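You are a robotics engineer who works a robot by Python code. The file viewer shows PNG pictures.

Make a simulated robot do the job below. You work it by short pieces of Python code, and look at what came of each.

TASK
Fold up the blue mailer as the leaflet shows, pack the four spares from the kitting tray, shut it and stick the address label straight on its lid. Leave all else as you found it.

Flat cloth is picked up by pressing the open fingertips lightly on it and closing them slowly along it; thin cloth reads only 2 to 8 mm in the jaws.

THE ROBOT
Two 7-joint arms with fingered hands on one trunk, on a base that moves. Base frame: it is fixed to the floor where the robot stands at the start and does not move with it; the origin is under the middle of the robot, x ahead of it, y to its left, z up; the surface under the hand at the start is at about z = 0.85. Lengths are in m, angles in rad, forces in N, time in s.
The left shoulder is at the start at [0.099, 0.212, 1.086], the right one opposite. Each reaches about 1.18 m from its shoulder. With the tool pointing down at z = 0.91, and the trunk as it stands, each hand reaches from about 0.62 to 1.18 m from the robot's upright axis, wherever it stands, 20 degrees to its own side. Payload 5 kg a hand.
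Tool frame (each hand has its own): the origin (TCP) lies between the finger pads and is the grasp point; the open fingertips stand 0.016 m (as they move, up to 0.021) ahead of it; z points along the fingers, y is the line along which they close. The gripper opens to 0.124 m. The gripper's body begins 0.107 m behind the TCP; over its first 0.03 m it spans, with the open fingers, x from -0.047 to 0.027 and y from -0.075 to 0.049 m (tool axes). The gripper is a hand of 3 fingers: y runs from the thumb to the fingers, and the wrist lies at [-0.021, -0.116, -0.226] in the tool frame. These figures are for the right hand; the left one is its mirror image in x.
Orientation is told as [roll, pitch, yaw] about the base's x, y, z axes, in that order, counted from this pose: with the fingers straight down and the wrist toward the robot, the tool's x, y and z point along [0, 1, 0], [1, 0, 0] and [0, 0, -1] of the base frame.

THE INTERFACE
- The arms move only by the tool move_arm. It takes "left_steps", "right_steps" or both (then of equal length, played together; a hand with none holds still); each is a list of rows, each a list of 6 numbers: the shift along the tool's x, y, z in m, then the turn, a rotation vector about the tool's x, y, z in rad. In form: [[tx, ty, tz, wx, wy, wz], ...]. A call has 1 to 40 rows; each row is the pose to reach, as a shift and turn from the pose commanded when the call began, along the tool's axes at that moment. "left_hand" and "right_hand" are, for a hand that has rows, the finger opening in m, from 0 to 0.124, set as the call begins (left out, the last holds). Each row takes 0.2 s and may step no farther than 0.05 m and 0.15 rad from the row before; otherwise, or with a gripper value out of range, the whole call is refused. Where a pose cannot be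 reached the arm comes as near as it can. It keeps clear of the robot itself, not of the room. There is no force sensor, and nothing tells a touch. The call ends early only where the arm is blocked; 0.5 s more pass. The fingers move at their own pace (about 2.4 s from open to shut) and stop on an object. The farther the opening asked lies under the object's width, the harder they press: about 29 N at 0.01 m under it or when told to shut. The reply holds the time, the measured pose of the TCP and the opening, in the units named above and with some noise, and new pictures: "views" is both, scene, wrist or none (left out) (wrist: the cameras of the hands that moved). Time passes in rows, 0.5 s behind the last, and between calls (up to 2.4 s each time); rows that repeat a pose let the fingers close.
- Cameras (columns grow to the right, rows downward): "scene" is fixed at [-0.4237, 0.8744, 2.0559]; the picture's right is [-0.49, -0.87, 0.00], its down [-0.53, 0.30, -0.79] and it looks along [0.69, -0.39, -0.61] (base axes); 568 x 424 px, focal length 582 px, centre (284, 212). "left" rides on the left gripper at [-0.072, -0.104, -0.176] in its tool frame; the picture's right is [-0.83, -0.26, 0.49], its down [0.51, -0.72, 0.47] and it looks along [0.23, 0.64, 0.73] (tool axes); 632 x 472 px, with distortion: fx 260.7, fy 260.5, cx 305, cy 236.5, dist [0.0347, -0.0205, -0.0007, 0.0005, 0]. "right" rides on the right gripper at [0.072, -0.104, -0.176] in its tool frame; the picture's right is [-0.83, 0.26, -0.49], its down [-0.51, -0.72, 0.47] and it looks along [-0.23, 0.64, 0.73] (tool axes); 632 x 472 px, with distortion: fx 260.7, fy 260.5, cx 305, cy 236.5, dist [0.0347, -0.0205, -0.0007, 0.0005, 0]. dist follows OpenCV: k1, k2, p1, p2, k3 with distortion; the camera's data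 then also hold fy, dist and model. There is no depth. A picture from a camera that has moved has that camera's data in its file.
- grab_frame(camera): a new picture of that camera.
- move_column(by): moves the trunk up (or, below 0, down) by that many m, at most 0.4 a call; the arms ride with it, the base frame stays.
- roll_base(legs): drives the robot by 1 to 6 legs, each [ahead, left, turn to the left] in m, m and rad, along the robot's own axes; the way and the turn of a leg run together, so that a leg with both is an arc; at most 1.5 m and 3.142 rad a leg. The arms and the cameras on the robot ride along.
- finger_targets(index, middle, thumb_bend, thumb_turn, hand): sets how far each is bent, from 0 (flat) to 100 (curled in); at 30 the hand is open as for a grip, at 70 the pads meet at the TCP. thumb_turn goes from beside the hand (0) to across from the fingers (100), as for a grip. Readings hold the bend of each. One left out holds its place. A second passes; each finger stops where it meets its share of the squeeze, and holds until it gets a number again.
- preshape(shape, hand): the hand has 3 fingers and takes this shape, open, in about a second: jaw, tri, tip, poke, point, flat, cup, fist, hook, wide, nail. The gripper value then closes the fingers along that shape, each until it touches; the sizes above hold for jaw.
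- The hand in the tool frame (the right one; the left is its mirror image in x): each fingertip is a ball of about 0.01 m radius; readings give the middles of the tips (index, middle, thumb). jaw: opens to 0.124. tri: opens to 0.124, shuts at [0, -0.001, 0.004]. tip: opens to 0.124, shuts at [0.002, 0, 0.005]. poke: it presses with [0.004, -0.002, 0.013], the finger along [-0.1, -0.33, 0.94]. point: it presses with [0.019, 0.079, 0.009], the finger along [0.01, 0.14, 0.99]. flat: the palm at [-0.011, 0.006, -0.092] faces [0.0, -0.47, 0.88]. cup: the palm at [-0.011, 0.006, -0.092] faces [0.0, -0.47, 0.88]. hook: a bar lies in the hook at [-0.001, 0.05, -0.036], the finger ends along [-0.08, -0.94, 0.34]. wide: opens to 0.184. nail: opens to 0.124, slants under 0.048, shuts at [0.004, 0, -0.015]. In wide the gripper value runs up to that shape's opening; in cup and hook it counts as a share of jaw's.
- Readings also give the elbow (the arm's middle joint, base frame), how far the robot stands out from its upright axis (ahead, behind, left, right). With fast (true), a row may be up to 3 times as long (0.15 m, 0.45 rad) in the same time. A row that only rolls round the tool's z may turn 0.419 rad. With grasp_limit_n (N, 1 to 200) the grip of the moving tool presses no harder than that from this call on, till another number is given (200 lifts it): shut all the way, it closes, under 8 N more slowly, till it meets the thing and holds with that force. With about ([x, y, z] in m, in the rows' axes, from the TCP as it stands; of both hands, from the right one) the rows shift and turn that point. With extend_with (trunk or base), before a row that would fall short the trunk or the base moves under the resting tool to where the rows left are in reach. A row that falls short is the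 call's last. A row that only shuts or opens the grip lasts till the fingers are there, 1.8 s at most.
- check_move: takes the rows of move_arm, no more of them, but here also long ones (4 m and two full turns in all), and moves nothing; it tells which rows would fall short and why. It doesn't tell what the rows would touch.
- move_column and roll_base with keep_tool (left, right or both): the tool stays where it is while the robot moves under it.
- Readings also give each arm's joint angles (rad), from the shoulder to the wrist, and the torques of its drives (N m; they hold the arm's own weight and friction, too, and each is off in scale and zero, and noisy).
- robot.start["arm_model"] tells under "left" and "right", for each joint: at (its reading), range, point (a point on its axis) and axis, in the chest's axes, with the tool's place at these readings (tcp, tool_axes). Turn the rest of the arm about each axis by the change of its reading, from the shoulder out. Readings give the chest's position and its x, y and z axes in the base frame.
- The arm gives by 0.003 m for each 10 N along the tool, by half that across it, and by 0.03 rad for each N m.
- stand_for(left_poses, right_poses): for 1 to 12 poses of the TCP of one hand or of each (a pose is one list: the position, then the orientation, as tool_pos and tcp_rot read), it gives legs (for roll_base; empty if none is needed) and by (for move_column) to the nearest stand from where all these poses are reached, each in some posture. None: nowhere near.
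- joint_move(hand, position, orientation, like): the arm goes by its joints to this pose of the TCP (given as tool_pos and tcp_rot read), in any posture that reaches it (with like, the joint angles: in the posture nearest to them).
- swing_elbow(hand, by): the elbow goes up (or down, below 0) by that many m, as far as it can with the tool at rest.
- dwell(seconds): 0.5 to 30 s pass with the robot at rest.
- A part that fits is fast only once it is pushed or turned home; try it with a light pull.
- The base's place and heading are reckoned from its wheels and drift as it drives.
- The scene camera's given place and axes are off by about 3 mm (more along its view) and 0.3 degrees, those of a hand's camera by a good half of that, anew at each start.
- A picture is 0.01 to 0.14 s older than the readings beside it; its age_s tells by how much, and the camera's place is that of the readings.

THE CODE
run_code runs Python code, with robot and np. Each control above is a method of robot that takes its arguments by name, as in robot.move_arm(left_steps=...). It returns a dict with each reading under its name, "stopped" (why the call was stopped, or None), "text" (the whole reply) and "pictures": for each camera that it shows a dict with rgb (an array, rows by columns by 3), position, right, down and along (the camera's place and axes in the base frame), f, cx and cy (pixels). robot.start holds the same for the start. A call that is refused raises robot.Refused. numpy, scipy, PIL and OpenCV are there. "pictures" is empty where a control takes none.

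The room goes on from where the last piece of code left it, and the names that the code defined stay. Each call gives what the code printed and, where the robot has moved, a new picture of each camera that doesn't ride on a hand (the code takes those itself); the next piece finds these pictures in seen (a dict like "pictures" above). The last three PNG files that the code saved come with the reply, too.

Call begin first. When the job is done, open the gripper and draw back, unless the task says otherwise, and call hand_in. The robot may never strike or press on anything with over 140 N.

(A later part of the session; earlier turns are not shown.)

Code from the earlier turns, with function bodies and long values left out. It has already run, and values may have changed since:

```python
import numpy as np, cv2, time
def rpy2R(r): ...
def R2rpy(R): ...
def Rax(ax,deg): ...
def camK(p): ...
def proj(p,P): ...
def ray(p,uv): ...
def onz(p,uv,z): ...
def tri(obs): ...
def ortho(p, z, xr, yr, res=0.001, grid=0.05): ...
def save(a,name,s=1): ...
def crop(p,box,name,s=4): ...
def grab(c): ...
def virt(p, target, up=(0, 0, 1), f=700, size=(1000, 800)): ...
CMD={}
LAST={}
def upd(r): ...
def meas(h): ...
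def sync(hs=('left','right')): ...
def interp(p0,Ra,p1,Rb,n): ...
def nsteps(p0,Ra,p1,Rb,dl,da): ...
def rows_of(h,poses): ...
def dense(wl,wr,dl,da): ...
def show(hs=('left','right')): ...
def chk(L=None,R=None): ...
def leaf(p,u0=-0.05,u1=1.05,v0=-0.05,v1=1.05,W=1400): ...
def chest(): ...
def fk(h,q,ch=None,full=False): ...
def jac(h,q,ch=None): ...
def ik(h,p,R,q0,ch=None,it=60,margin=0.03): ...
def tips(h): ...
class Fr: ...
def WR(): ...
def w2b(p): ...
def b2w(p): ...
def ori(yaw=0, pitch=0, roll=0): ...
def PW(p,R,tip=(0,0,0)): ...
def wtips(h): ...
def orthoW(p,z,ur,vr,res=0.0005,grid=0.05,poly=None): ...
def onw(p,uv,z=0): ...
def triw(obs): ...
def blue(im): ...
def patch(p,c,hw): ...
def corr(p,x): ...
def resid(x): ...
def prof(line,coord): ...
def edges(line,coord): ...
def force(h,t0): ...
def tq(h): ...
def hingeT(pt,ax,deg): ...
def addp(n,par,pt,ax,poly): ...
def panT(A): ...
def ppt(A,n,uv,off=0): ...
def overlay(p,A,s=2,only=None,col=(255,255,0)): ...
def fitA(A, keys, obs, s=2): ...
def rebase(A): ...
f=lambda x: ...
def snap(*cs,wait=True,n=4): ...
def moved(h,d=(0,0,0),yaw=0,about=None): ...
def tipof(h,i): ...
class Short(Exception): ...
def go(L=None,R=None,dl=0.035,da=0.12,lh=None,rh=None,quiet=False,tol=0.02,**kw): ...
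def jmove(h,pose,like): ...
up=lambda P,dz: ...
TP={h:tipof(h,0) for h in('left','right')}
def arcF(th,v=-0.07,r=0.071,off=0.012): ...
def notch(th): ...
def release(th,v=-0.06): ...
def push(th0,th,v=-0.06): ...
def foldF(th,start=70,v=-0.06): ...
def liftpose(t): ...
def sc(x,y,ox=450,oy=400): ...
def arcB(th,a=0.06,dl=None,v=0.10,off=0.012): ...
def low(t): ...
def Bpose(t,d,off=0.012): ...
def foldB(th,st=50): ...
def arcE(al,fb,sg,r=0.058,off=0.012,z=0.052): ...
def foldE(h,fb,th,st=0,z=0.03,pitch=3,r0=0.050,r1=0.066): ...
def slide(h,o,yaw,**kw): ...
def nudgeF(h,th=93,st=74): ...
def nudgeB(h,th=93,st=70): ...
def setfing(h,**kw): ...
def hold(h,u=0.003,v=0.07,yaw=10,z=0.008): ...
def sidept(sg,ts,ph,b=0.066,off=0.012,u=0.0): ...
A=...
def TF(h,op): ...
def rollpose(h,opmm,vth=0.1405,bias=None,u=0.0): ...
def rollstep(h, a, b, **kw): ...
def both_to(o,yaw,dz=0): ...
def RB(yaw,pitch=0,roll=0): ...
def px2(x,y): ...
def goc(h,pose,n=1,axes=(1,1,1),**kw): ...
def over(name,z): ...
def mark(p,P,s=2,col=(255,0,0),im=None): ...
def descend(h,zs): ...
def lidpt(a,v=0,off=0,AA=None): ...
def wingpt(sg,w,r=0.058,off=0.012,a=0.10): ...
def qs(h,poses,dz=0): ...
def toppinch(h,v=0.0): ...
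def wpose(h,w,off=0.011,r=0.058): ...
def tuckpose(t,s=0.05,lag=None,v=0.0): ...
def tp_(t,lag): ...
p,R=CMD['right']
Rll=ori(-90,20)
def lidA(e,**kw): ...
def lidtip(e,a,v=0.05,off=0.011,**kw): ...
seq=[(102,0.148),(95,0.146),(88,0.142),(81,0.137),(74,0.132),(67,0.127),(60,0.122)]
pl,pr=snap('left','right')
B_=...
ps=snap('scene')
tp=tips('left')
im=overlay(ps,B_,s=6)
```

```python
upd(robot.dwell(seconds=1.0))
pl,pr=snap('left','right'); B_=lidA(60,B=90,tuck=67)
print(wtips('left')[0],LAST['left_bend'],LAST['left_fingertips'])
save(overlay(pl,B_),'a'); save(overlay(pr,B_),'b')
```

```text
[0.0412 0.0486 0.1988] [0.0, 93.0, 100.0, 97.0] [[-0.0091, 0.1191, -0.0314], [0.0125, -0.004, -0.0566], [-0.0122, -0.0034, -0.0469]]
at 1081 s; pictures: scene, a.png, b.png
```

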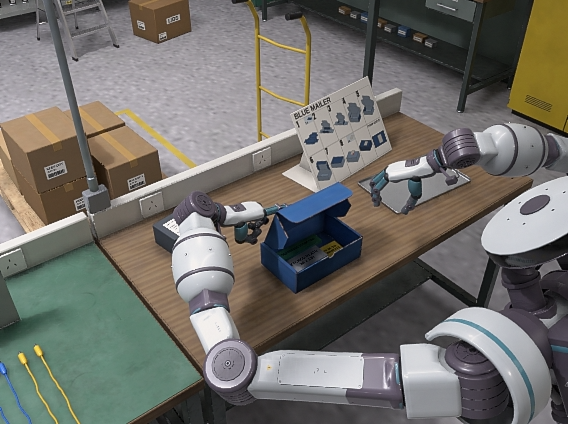

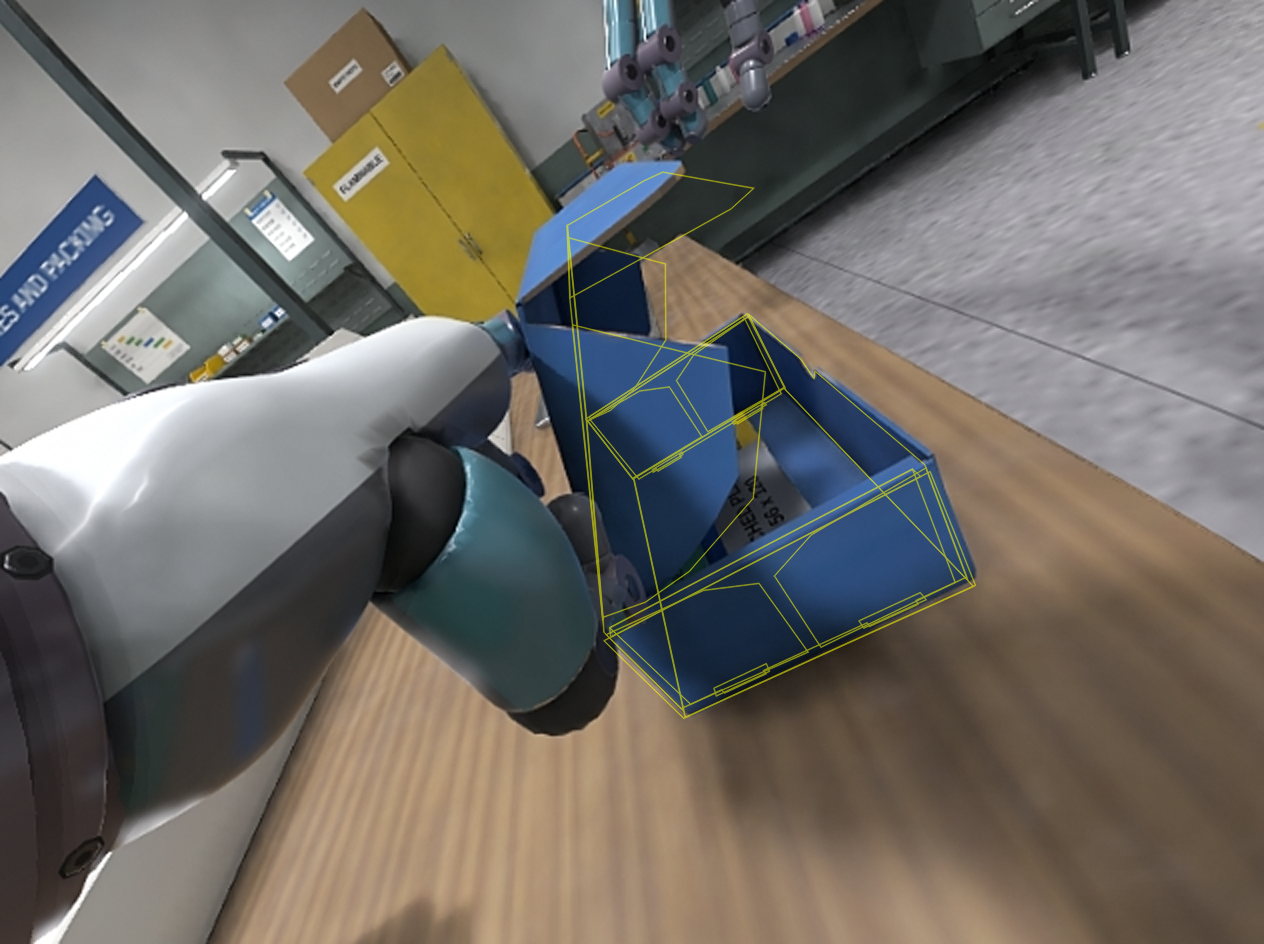

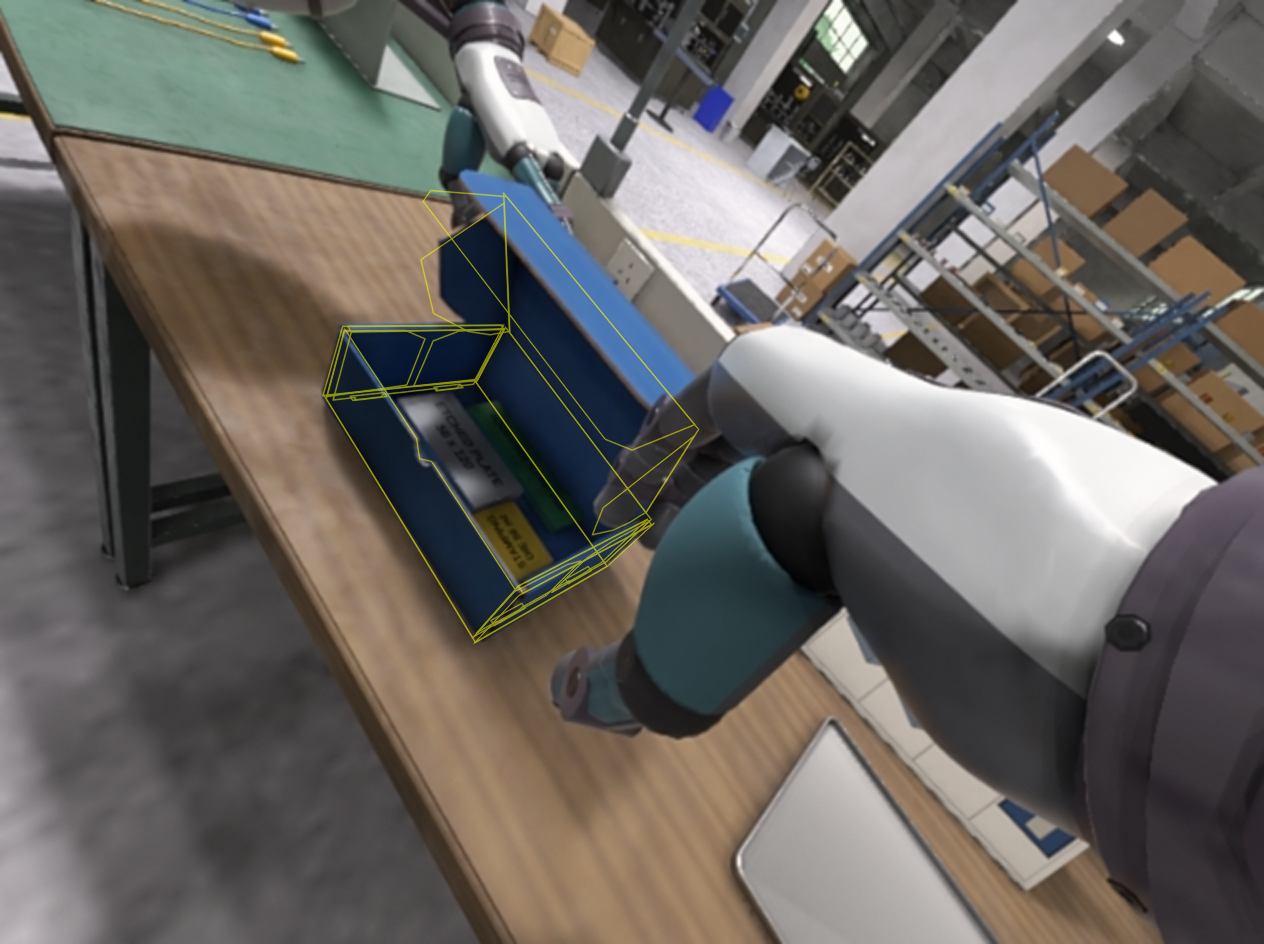

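```python
A.update(B=90,tuck=67)
seq=[(53,0.125),(46,0.128),(39,0.13),(34,0.13)]
go(L=[PW(lidtip(e,a),Rll,TP['left']) for e,a in seq],dl=0.008)
for i in range(3):
    upd(robot.dwell(seconds=0.5)); print(wtips('left')[0],LAST['left_bend'])
pl,pr=snap('left','right',n=1); B_=lidA(40)
save(overlay(pl,B_),'a'); save(overlay(pr,B_),'b')
```

```text
left pos [0.6587 0.2976 0.9475] err [ 1.7 -0.6 -2.8] rot err [-0.1  0.1  0.2] open 0.108 q [1.782, 0.911, -0.997, 1.522, 2.182, -1.302, -1.072]
[-0.0213  0.0479  0.1679] [0.0, 93.0, 100.0, 97.0]
[-0.0115  0.0512  0.1582] [3.0, 93.0, 100.0, 97.0]
[-0.025   0.0482  0.166 ] [0.0, 93.0, 100.0, 97.0]
at 1087 s; pictures: scene, a.png, b.png
```

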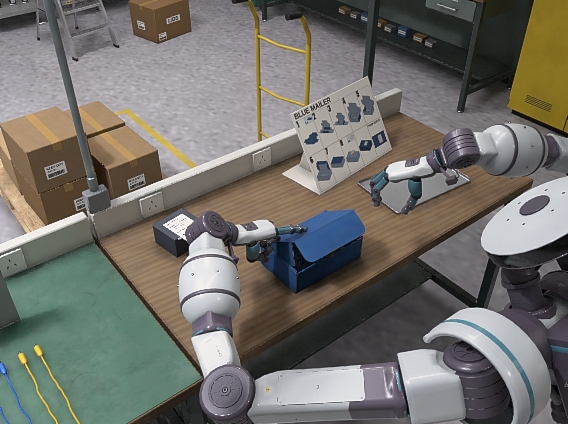

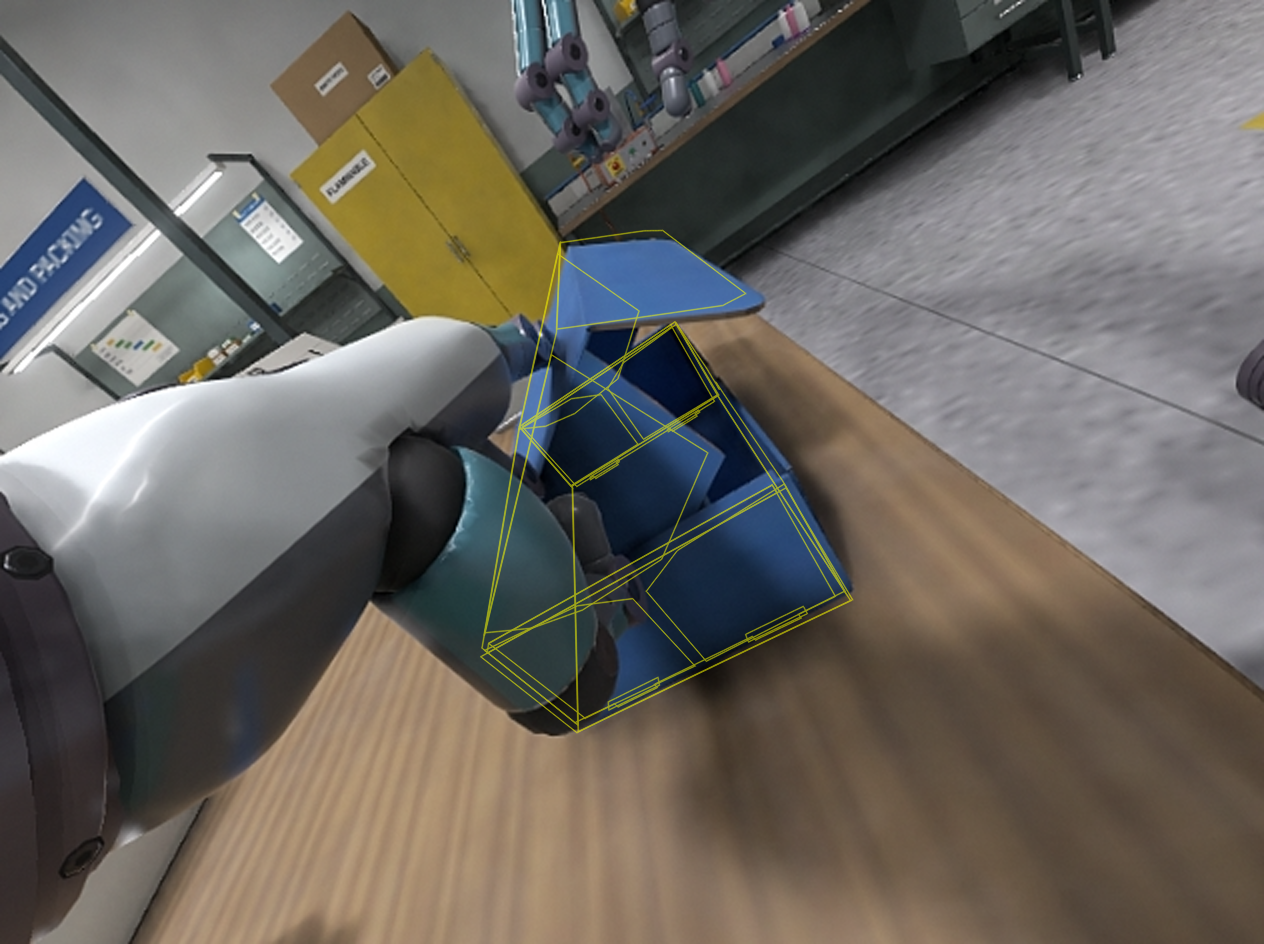

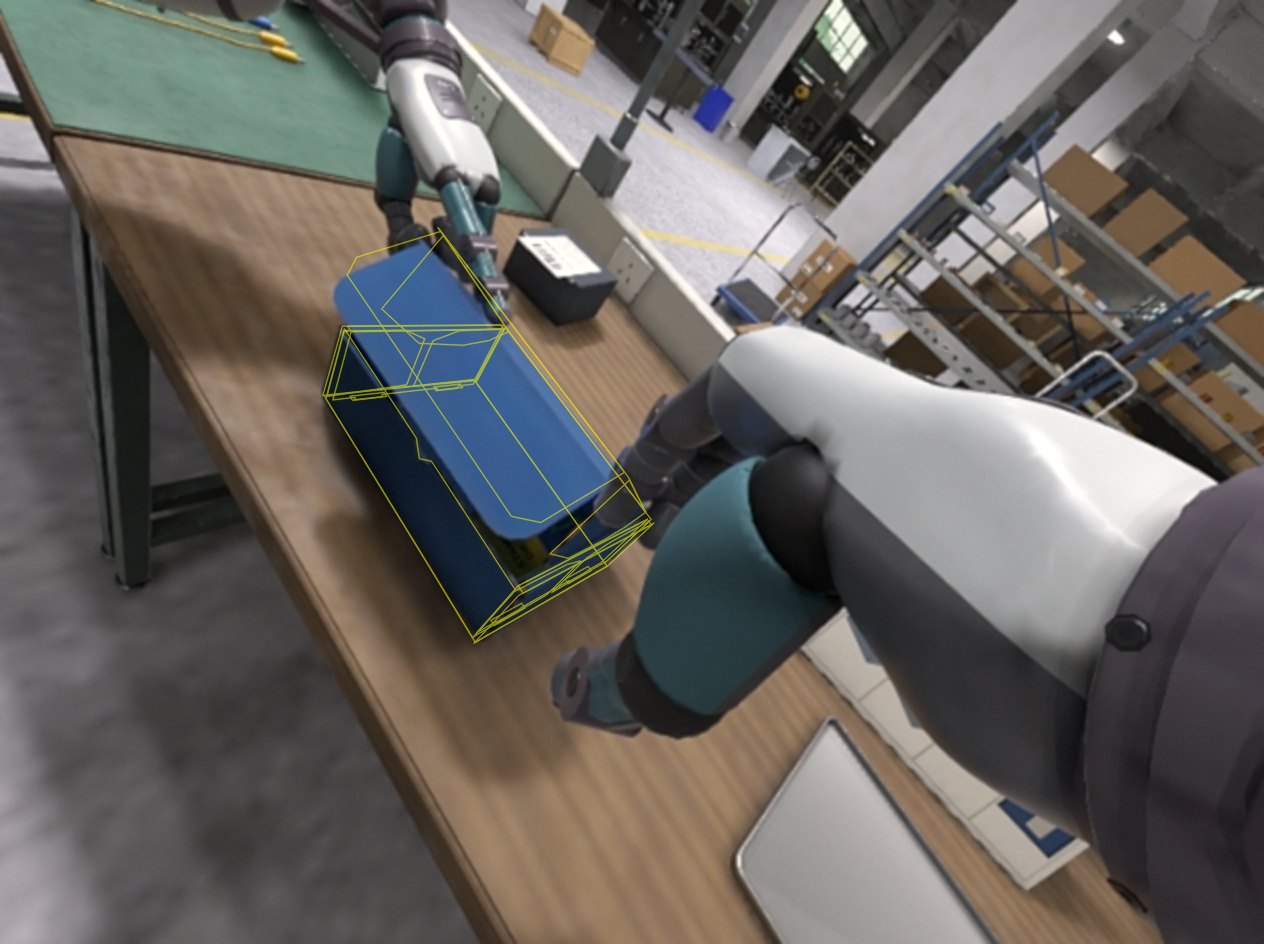

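```python
Rr=ori(90,0); TI=np.array([0.008,0.0195,0.005])
def lidR(e,a=0.112,v=-0.02,off=0.012): return PW(lidtip(e,a,v=v,off=off),Rr,TI)
go(R=[PW((-0.06,-0.14,0.25),ori(70,5)),(lidR(40)[0]+[0,0,0.07],Rr)],rh=0.02)
go(R=[lidR(46),lidR(40),lidR(35),lidR(33)],dl=0.008)
print(wtips('right'),lidtip(33,0.112,v=-0.02,off=0.012))
p,R=CMD['left']
go(L=[(p+[0,0,0.035],R),(p+[0,0,0.04]+WR()@[0,0.12,0],R)],dl=0.02,quiet=True)
upd(robot.preshape(shape='jaw',hand='left')); upd(robot.preshape(shape='poke',hand='left')); upd(robot.dwell(seconds=1.5))
print(LAST['left_bend'],LAST['left_fingertips'],wtips('right'))
pl,pr=snap('left','right'); B_=lidA(34)
save(overlay(pl,B_),'a'); save(overlay(pr,B_),'b')
```

```text
right pos [0.6996 0.114  1.086 ] err [ 3.5  1.8 -2.2] rot err [ 0.1  0.2 -0.2] open 0.0207 q [2.246, 0.51, -1.292, 1.429, 1.97, -1.363, -0.606]
right pos [0.6899 0.1124 1.0064] err [ 3.   1.4 -1.7] rot err [ 0.1  0.1 -0.2] open 0.0208 q [2.136, 0.546, -1.299, 1.517, 1.895, -1.288, -0.607]
[[-0.0034 -0.0188  0.1519]
 [ 0.0198 -0.0184  0.1516]
 [ 0.0042 -0.058   0.1529]] [-0.0064 -0.02    0.1531]
[62.0, 93.0, 0.0, 10.0] [[-0.0036, 0.0124, 0.0072], [0.013, -0.0045, -0.0575], [-0.0509, 0.0451, -0.036]] [[-0.0026 -0.0183  0.1505]
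 [ 0.0204 -0.0186  0.151 ]
 [ 0.0048 -0.0583  0.1523]]
at 1101 s; pictures: scene, a.png, b.png
```

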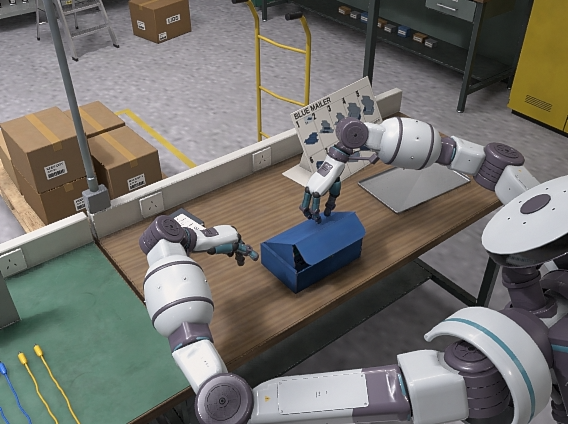

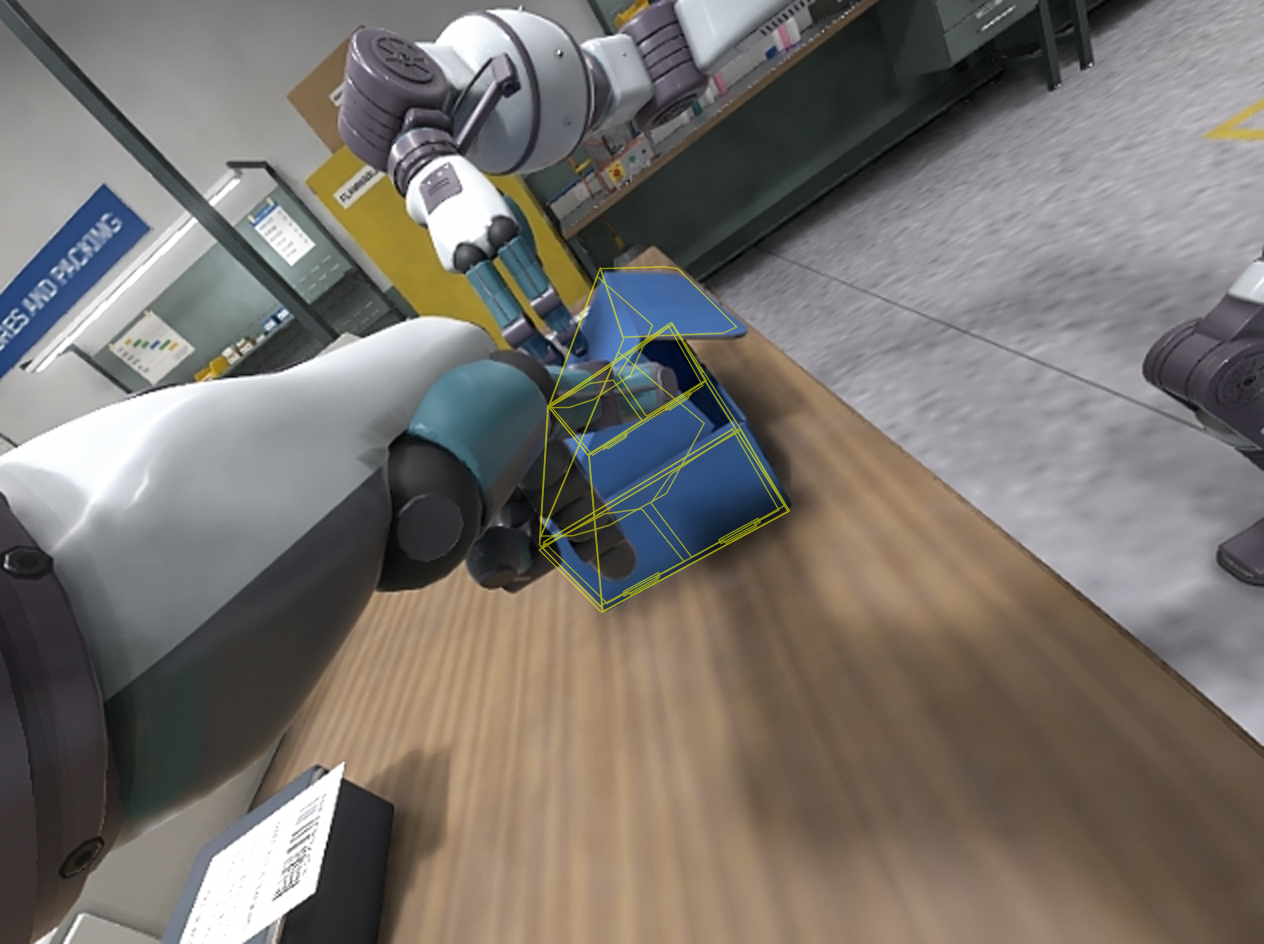

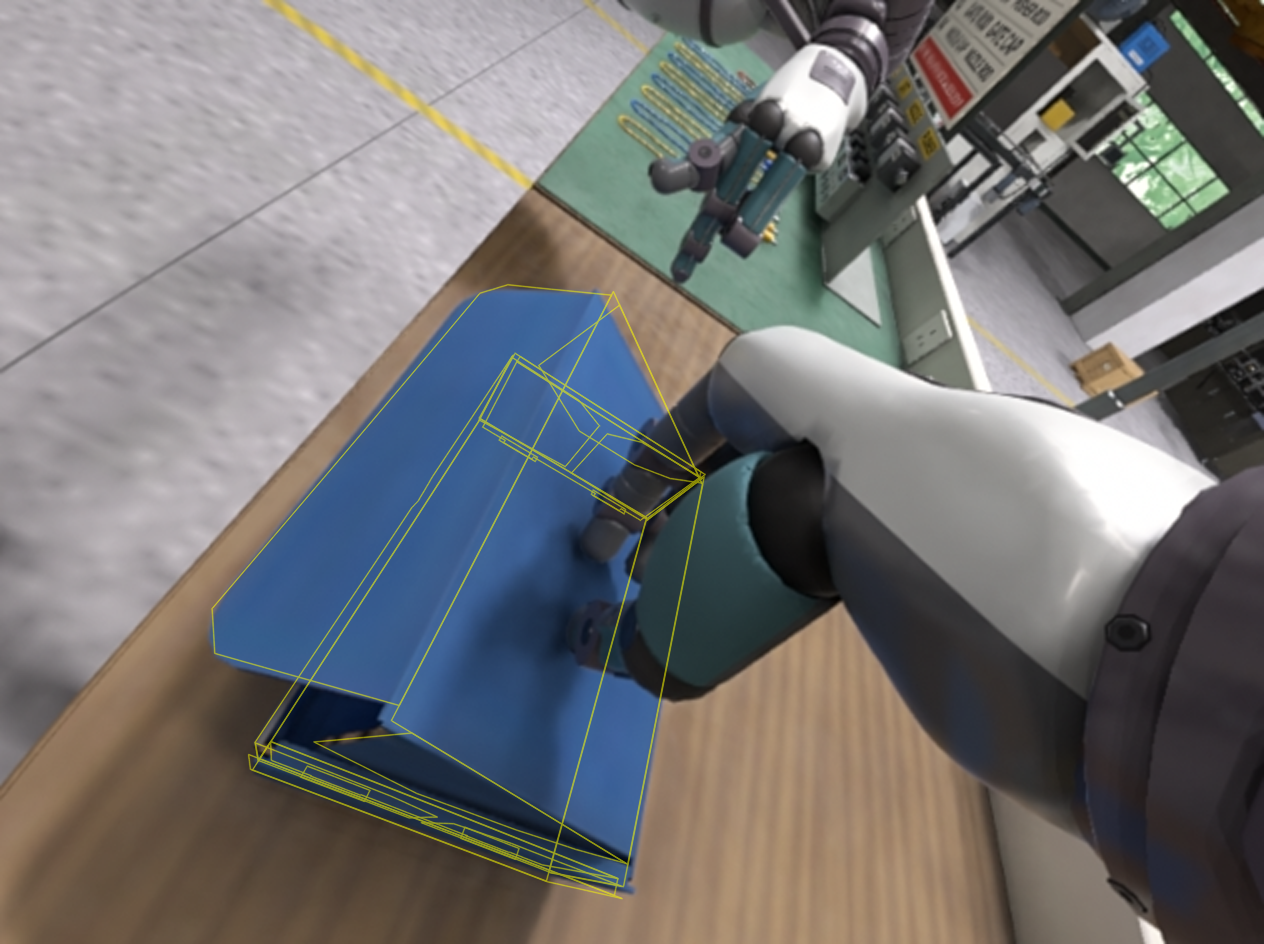

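```python
for i in range(3):
    upd(robot.dwell(seconds=1.0)); print(LAST['left_bend'],LAST['left_fingertips'])
B_=fitA(lidA(33),['lid','tuck','B'],[(pr,'lid',(0.3215,-0.117),(383,718)),(pr,'lid',(0.3215,0.117),(597,292)),(pr,'tuck',(0.395,-0.09),(213,595)),(pr,'tuck',(0.392,-0.109),(212,645)),(pl,'tuck',(0.392,0.109),(746,331)),(pl,'lid',(0.3215,-0.117),(604,268)),(pr,'B',(0.162,-0.124),(632,880))])
print('e',180-B_['B']-B_['lid'])
def tucktip(e,t,s=0.048,v=0.03,off=0.011,**kw): return ppt(lidA(e,tuck=t,**kw),'tuck',(0.3215+s,v),-off)
for e,t in [(33,67),(33,90),(33,106),(23.5,106)]: print(e,t,tucktip(e,t),'tip',tucktip(e,t,0.0735,0,0.00125))
TK=np.array([-0.004,-0.002,0.004])
Rk=ori(-40,55)
qs('left',[PW((-0.13,0.2,0.2),ori(-60,35),TK),PW((-0.15,0.03,0.19),Rk,TK),PW(tucktip(23.5,106),Rk,TK)])
```

```text
[62.0, 93.0, 0.0, 9.0] [[-0.0033, 0.0119, 0.0071], [0.013, -0.0045, -0.0575], [-0.0523, 0.045, -0.0364]]
[63.0, 93.0, 0.0, 9.0] [[-0.0033, 0.0119, 0.0071], [0.013, -0.0045, -0.0575], [-0.0523, 0.045, -0.0364]]
[63.0, 93.0, 0.0, 9.0] [[-0.0033, 0.0119, 0.0071], [0.013, -0.0045, -0.0575], [-0.0523, 0.045, -0.0364]]
{'lid': 59.5081, 'tuck': 66.3504, 'B': 88.9923} res px [-3.   2.7  3.9  1.7  9.7 -3.9 -8.  -1.8 -1.8  4.4  0.5  1.5 -3.1  3.6]
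e 31.4996
33 67 [-0.0987  0.03    0.1511] tip [-0.1144  0.      0.1288]
33 90 [-0.0881  0.03    0.1346] tip [-0.0938  0.      0.1079]
33 106 [-0.0773  0.03    0.1262] tip [-0.0755  0.      0.0989]
23.5 106 [-0.0824  0.03    0.0994] tip [-0.0761  0.      0.0729]
left [ 1.58  1.46 -0.84  2.09  2.34 -0.64 -0.78] 0.0
left [ 1.12  1.13 -0.54  2.48  0.36 -0.47  0.92] 0.0091
left [ 1.03  1.   -0.61  2.3   0.25 -0.34  0.83] 0.0
at 1104 s; pictures: scene
```

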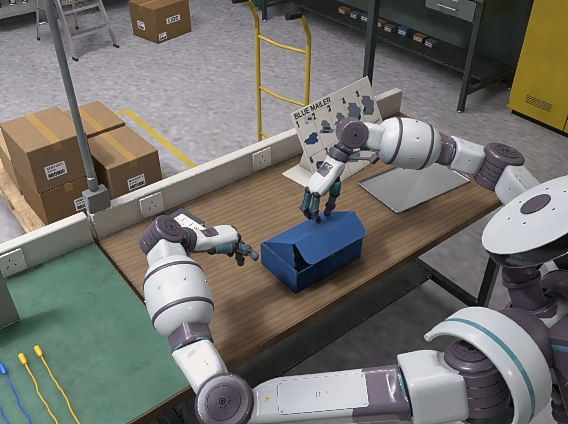

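```python
upd(robot.preshape(shape='jaw',hand='left')); upd(robot.dwell(seconds=1.5))
go(L=[CMD['left']]*6,lh=0.05,quiet=True); print(LAST['left_bend'],LAST['left_fingertips'])
TK=np.array([0.004,0.0345,0.005])
for yw,pt in [(-15,20),(-25,20),(-30,30),(-15,10)]:
    Rk=ori(yw,pt); print(yw,pt)
    qs('left',[PW((-0.10,0.2,0.2),ori(-60,20),TK),PW((-0.115,0.04,0.175),Rk,TK),PW(tucktip(33,67),Rk,TK),PW(tucktip(23.5,106),Rk,TK),PW((-0.11,0.03,0.11),Rk,TK)])
```

```text
[58.0, 59.0, 15.0, 0.0] [[-0.0092, 0.027, 0.0065], [0.0149, 0.0261, 0.0059], [-0.0552, 0.0535, -0.0461]]
-15 20
left [ 1.76  1.39 -0.92  2.03  2.07 -0.93 -0.52] 0.0
left [ 1.84  0.95 -1.01  2.48  0.78 -1.48  1.11] 0.0057
left [ 1.7   0.89 -0.93  2.47  0.68 -1.51  1.06] 0.0
left [ 1.61  0.9  -0.98  2.43  0.56 -1.42  1.05] 0.0001
left [ 1.53  0.87 -0.87  2.48  0.58 -1.51  1.01] 0.0055
-25 20
left [ 1.76  1.39 -0.92  2.03  2.07 -0.93 -0.52] 0.0
left [ 1.87  1.07 -1.06  2.47  0.89 -1.23  0.97] 0.0
left [ 1.84  1.04 -1.09  2.44  0.81 -1.21  0.97] 0.0
left [ 1.75  1.03 -1.14  2.4   0.69 -1.14  0.97] 0.0001
left [ 1.76  1.06 -1.12  2.47  0.71 -1.18  1.  ] 0.0
-30 30
left [ 1.76  1.39 -0.92  2.03  2.07 -0.93 -0.52] 0.0
left [ 1.63  1.13 -0.89  2.48  0.75 -1.    0.88] 0.0074
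left [ 1.4   1.   -0.7   2.47  0.68 -1.08  0.77] 0.0
left [ 1.3   1.   -0.74  2.42  0.58 -0.99  0.76] 0.0001
left [ 1.27  1.   -0.68  2.48  0.59 -1.04  0.77] 0.0024
-15 10
left [ 1.76  1.39 -0.92  2.03  2.07 -0.93 -0.52] 0.0
left [ 2.01  0.94 -1.11  2.41  1.   -1.52  1.11] 0.0
left [ 1.97  0.91 -1.14  2.38  0.94 -1.49  1.11] 0.0
left [ 1.89  0.92 -1.2   2.36  0.82 -1.42  1.11] 0.0001
left [ 1.91  0.93 -1.18  2.42  0.85 -1.46  1.14] 0.0
at 1108 s; pictures: scene
```

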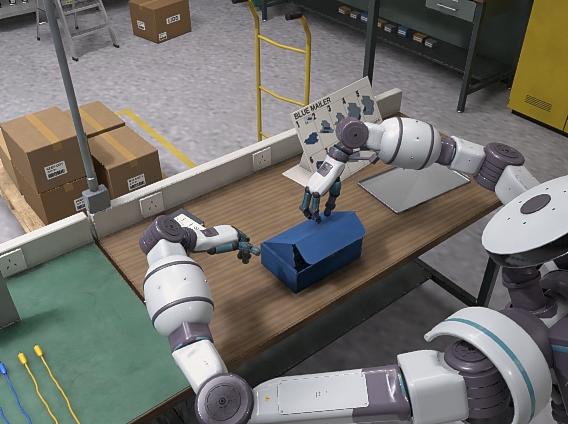

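```python
r=upd(robot.dwell(seconds=1.0)); print(r['text'][:900])
pl,pr=snap('left','right')
crop(pl,(120,130,380,350),'a',4); crop(pr,(290,0,460,160),'b',6)
```

```text
t: 1111.4
left_tool_pos: [0.6425, 0.4168, 0.989]
left_tcp_rot: [0.0, -0.346, -1.448]
left_opening: 0.0135
left_shape: jaw
left_bend: [59.0, 54.0, 95.0, 0.0]
left_fingertips: [[-0.0037, 0.0269, 0.0041], [0.0151, 0.0349, 0.0046], [-0.031, 0.0571, -0.0452]]
left_joint angles: [1.81, 0.995, -0.935, 1.381, 2.248, -1.499, -1.182]
left_joint torques: [55.09, 9.16, 14.57, 5.49, 1.91, 0.3, -0.14]
left_elbow: [0.2153, 0.6357, 1.0479]
right_tool_pos: [0.6908, 0.1123, 1.0055]
right_tcp_rot: [0.001, -0.002, 1.69]
right_opening: 0.0205
right_shape: jaw
right_bend: [64.0, 64.0, 63.0, 100.0]
right_fingertips: [[0.0097, 0.0198, 0.0049], [-0.015, 0.0202, 0.0048], [0.0005, -0.0195, 0.0035]]
right_joint angles: [2.142, 0.55, -1.312, 1.52, 1.902, -1.278, -0.611]
right_joint torques: [48.44, -0.71, 16.56, 1.62, 1.18, 0.69, -0.04]
right_elbow: [0.4956, -0.3644, 1.1258]
trunk travel left (down, up): [-0.315, 0.
at 1114 s; pictures: scene, a.png, b.png
```

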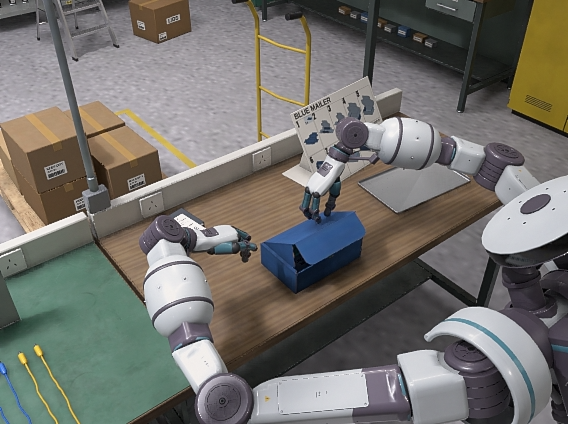

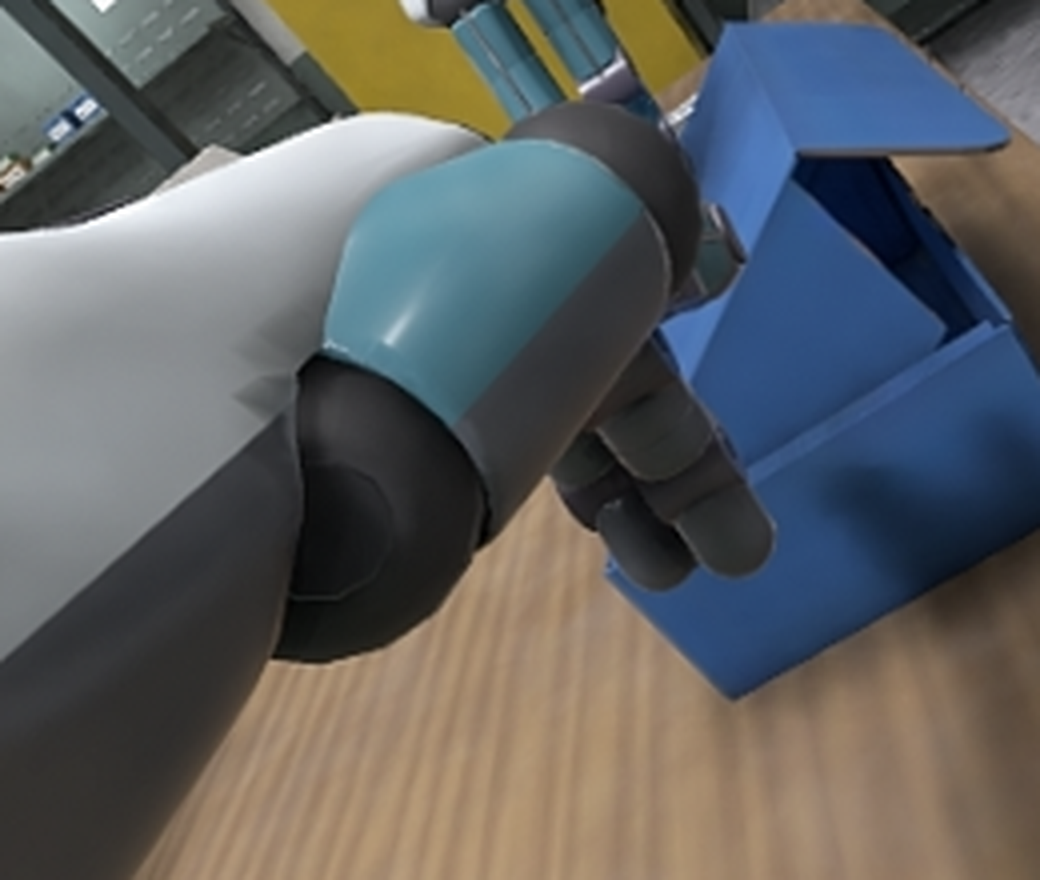

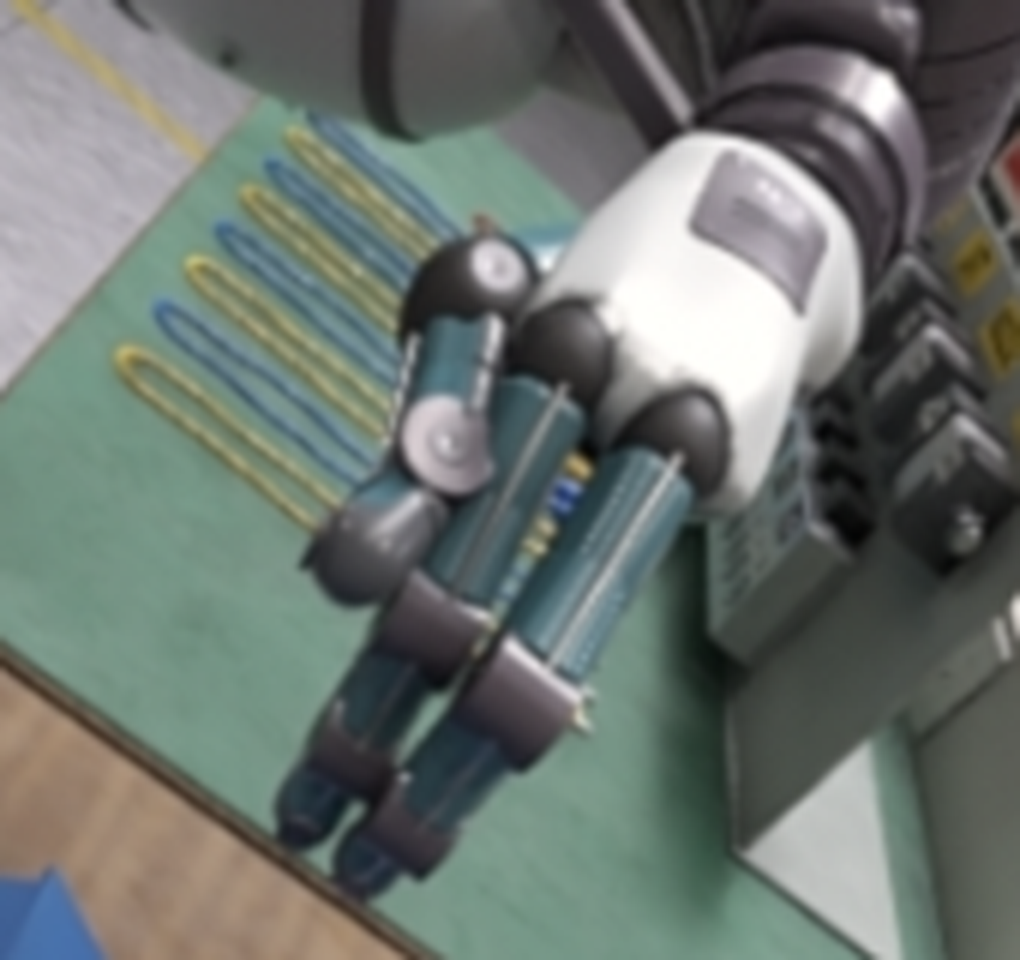

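```python
p,R=CMD['left']
go(L=(p+[0,0,0.04]+WR()@[-0.02,0.04,0],R),quiet=True)
upd(robot.preshape(shape='flat',hand='left'))
for i in range(4):
    upd(robot.dwell(seconds=1.0)); print('flat',LAST['left_bend'],LAST['left_fingertips'])
upd(robot.preshape(shape='jaw',hand='left'))
for i in range(4):
    upd(robot.dwell(seconds=1.0)); print('jaw',LAST['left_bend'],LAST['left_fingertips'],LAST['left_opening'])
pl=snap('left'); save(pl['rgb'],'a',1.5)
```

```text
flat [0.0, 0.0, 71.0, 0.0] [[-0.0162, 0.119, -0.0299], [0.0146, 0.1307, -0.0239], [-0.0516, 0.069, -0.0579]]
flat [0.0, 0.0, 71.0, 0.0] [[-0.0162, 0.119, -0.0299], [0.0146, 0.1307, -0.0239], [-0.0516, 0.069, -0.0579]]
flat [0.0, 0.0, 71.0, 0.0] [[-0.0162, 0.119, -0.0299], [0.0146, 0.1307, -0.0239], [-0.0516, 0.069, -0.0579]]
flat [0.0, 0.0, 71.0, 0.0] [[-0.0162, 0.119, -0.0299], [0.0146, 0.1307, -0.0239], [-0.0516, 0.069, -0.0579]]
jaw [31.0, 30.0, 32.0, 97.0] [[-0.0078, 0.0705, 0.0031], [0.0147, 0.0721, 0.0049], [-0.0006, -0.0735, 0.0016]] 0.1198
jaw [31.0, 30.0, 32.0, 97.0] [[-0.0078, 0.0705, 0.0031], [0.0147, 0.0721, 0.0049], [-0.0006, -0.0735, 0.0016]] 0.1198
jaw [31.0, 30.0, 32.0, 97.0] [[-0.0078, 0.0705, 0.0031], [0.0147, 0.0721, 0.0049], [-0.0006, -0.0735, 0.0016]] 0.1198
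jaw [31.0, 30.0, 32.0, 97.0] [[-0.0078, 0.0705, 0.0031], [0.0147, 0.0721, 0.0049], [-0.0006, -0.0735, 0.0016]] 0.1198
at 1127 s; pictures: scene, a.png
```

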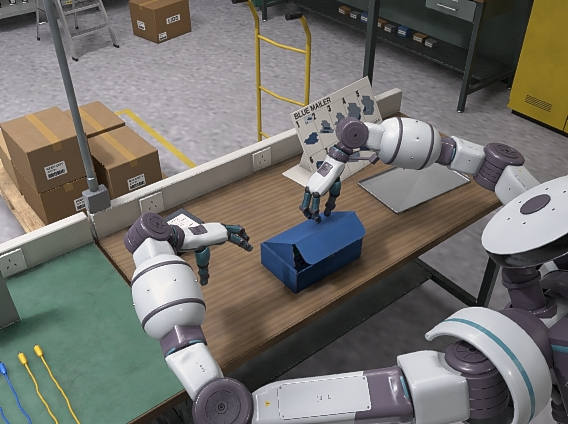

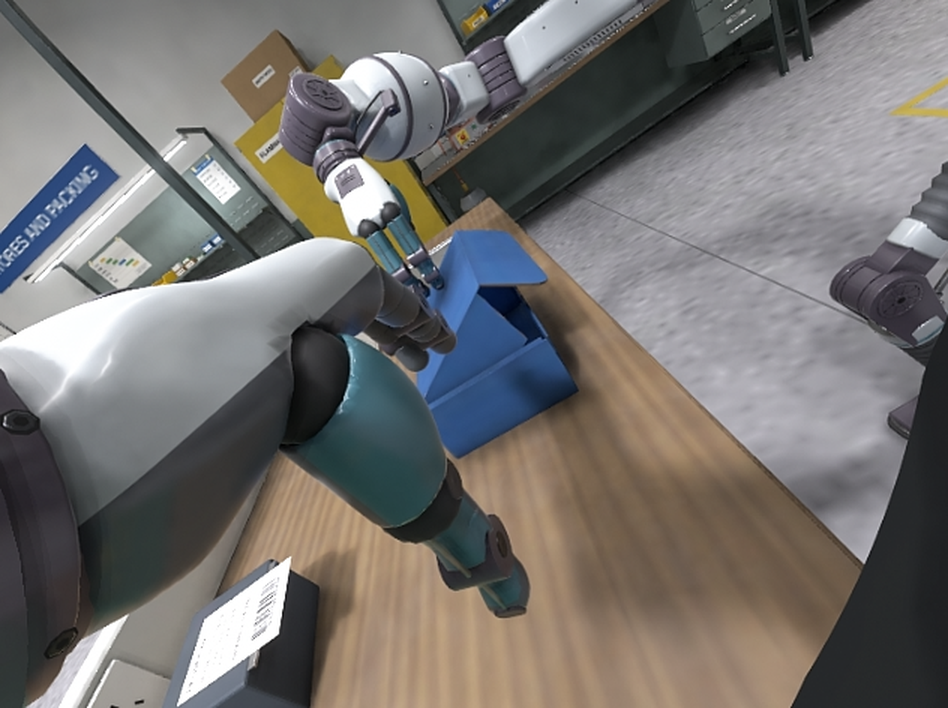

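```python
A.update(B=89.5)
TK=np.array([0.015,0.0345,0.005]); Rk=ori(-35,20)
def tuckL(e,t,s=0.048,off=0.011): return PW(tucktip(e,t,s=s,off=off),Rk,TK)
go(L=[PW((-0.10,0.2,0.21),ori(-60,20),TK),PW((-0.115,0.04,0.185),Rk,TK)],lh=0.05)
print(LAST['left_fingertips'])
go(L=[tuckL(32.5,t) for t in (58,67,75,83,90,97,104)],dl=0.005)
print(wtips('left'),tucktip(32.5,104),wtips('right'))
pl,pr=snap('left','right'); B_=lidA(32.5,tuck=102)
save(overlay(pl,B_),'a'); save(overlay(pr,B_),'b')
```

```text
left pos [0.5247 0.1772 1.0259] err [ 0.4 -1.3 -2. ] rot err [-0.  -0.4  0. ] open 0.0502 q [1.906, 1.115, -1.058, 2.429, 1.044, -1.065, 0.777]
[[-0.0083, 0.0342, 0.0051], [0.0153, 0.0344, 0.0044], [0.0003, -0.0354, 0.0039]]
left pos [0.5617 0.1733 0.967 ] err [-0.   0.3 -1.6] rot err [ 0.  -0.3  0. ] open 0.0499 q [1.812, 1.066, -1.124, 2.358, 0.901, -0.993, 0.764]
[[-0.0921  0.0113  0.124 ]
 [-0.0793  0.0308  0.124 ]
 [-0.141   0.0561  0.1011]] [-0.0785  0.03    0.1257] [[-0.0044 -0.0193  0.1504]
 [ 0.0202 -0.0185  0.1506]
 [ 0.0046 -0.0582  0.1519]]
at 1135 s; pictures: scene, a.png, b.png
```

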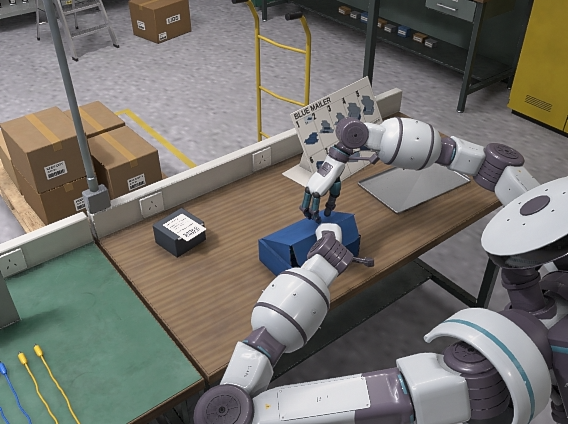

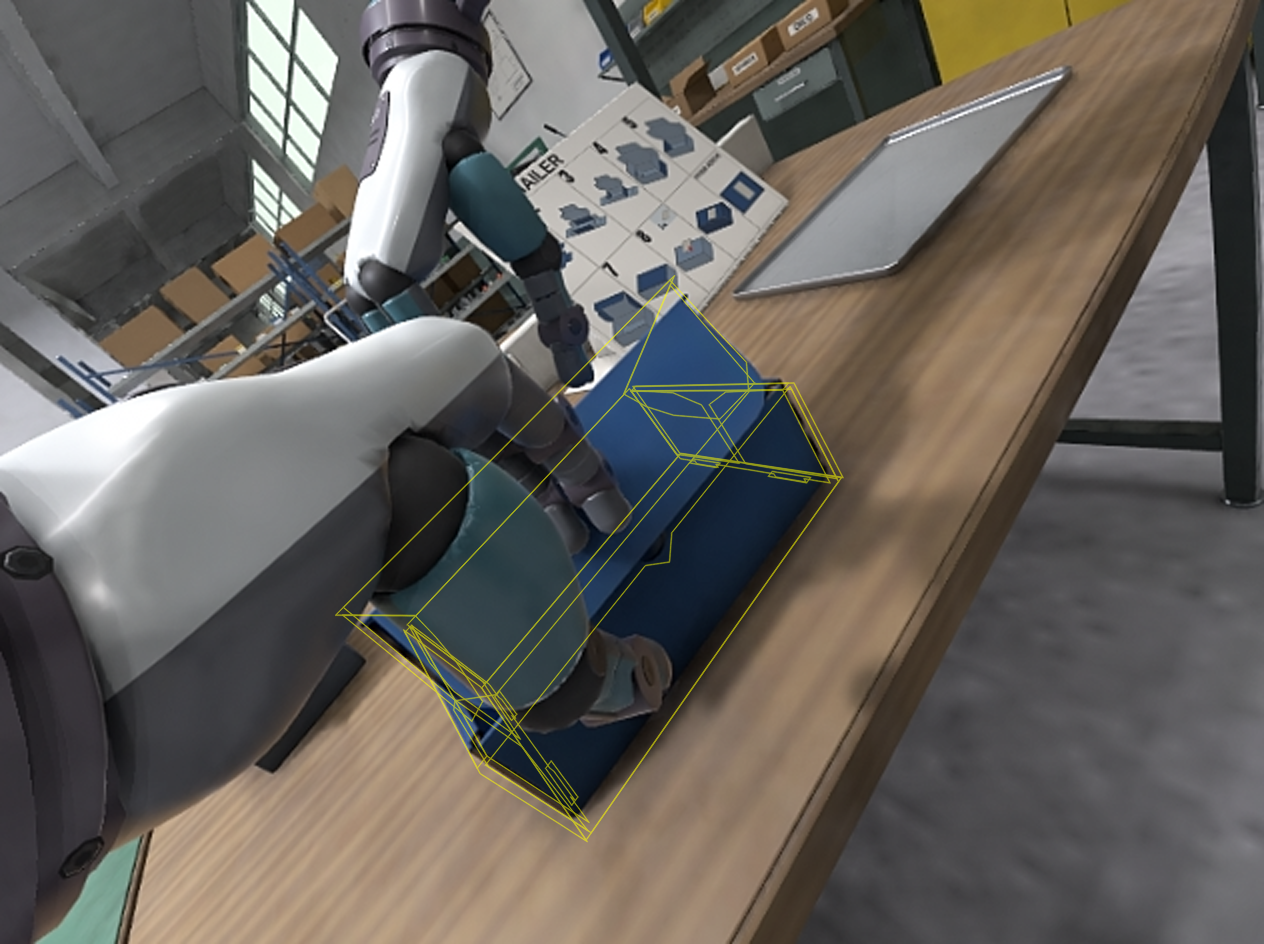

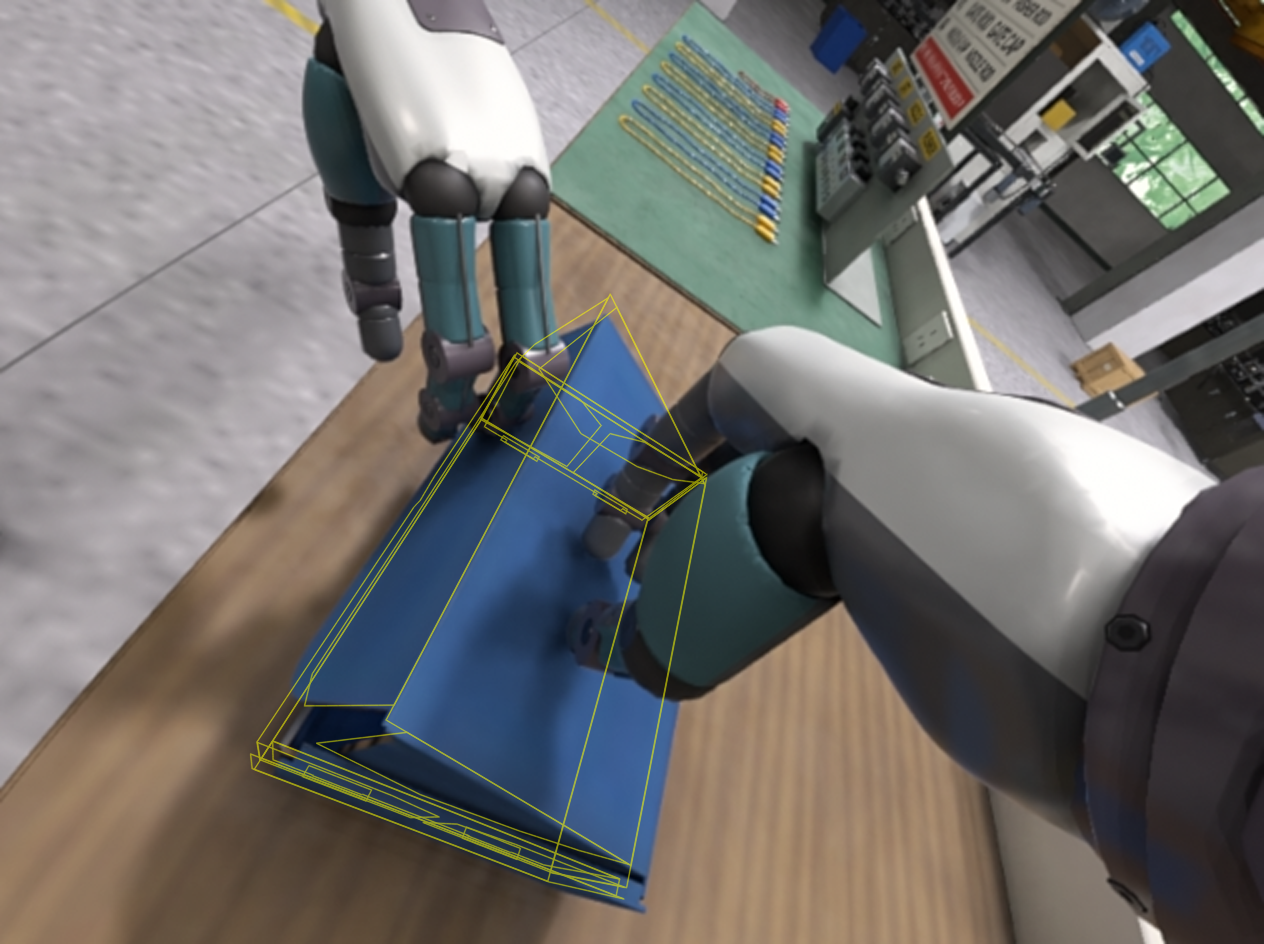

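```python
B_=lidA(28,tuck=92,du=0.012)
B_=fitA(B_,['du','dv','yaw','lid','tuck'],[(pl,'F',(-0.081,0.127),(583,808)),(pl,'F',(-0.081,-0.127),(829,476)),(pl,'sR',(-0.082,-0.208),(781,381)),(pl,'lid',(0.3215,-0.117),(680,299)),(pl,'F',(-0.151,0),(660,555)),(pl,'tuck',(0.380,-0.113),(764,390)),
 (pr,'lid',(0.3215,-0.117),(389,712)),(pr,'lid',(0.3215,0.117),(607,320)),(pr,'sR',(0.082,-0.208),(645,910)),(pr,'sR',(-0.082,-0.208),(274,762)),(pr,'tuck',(0.380,-0.113),(298,696))])
print('e',180-B_['B']-B_['lid'])
print(ppt(B_,'tuck',(0.395,0)),ppt(B_,'F',(-0.162,0)))
crop(pl,(270,160,430,330),'a',6); crop(pr,(110,280,240,410),'b',7); save(overlay(pl,B_),'c')
```

```text
{'du': 0.0124, 'dv': 0.0004, 'yaw': -1.3399, 'lid': 64.4419, 'tuck': 89.7167} res px [-6.6  6.4 -1.7  1.3 -1.4  2.2  3.   0.9 -4.   1.8 -3.4 -6.1 -4.2  6.4  0.  -1.5 -2.4 -0.2  2.9 -2.8 -1.2  2.9]
e 26.058099999999996
[-0.0818  0.0026  0.0862] [-0.07    0.0023  0.082 ]
at 1135 s; pictures: a.png, b.png, c.png
```

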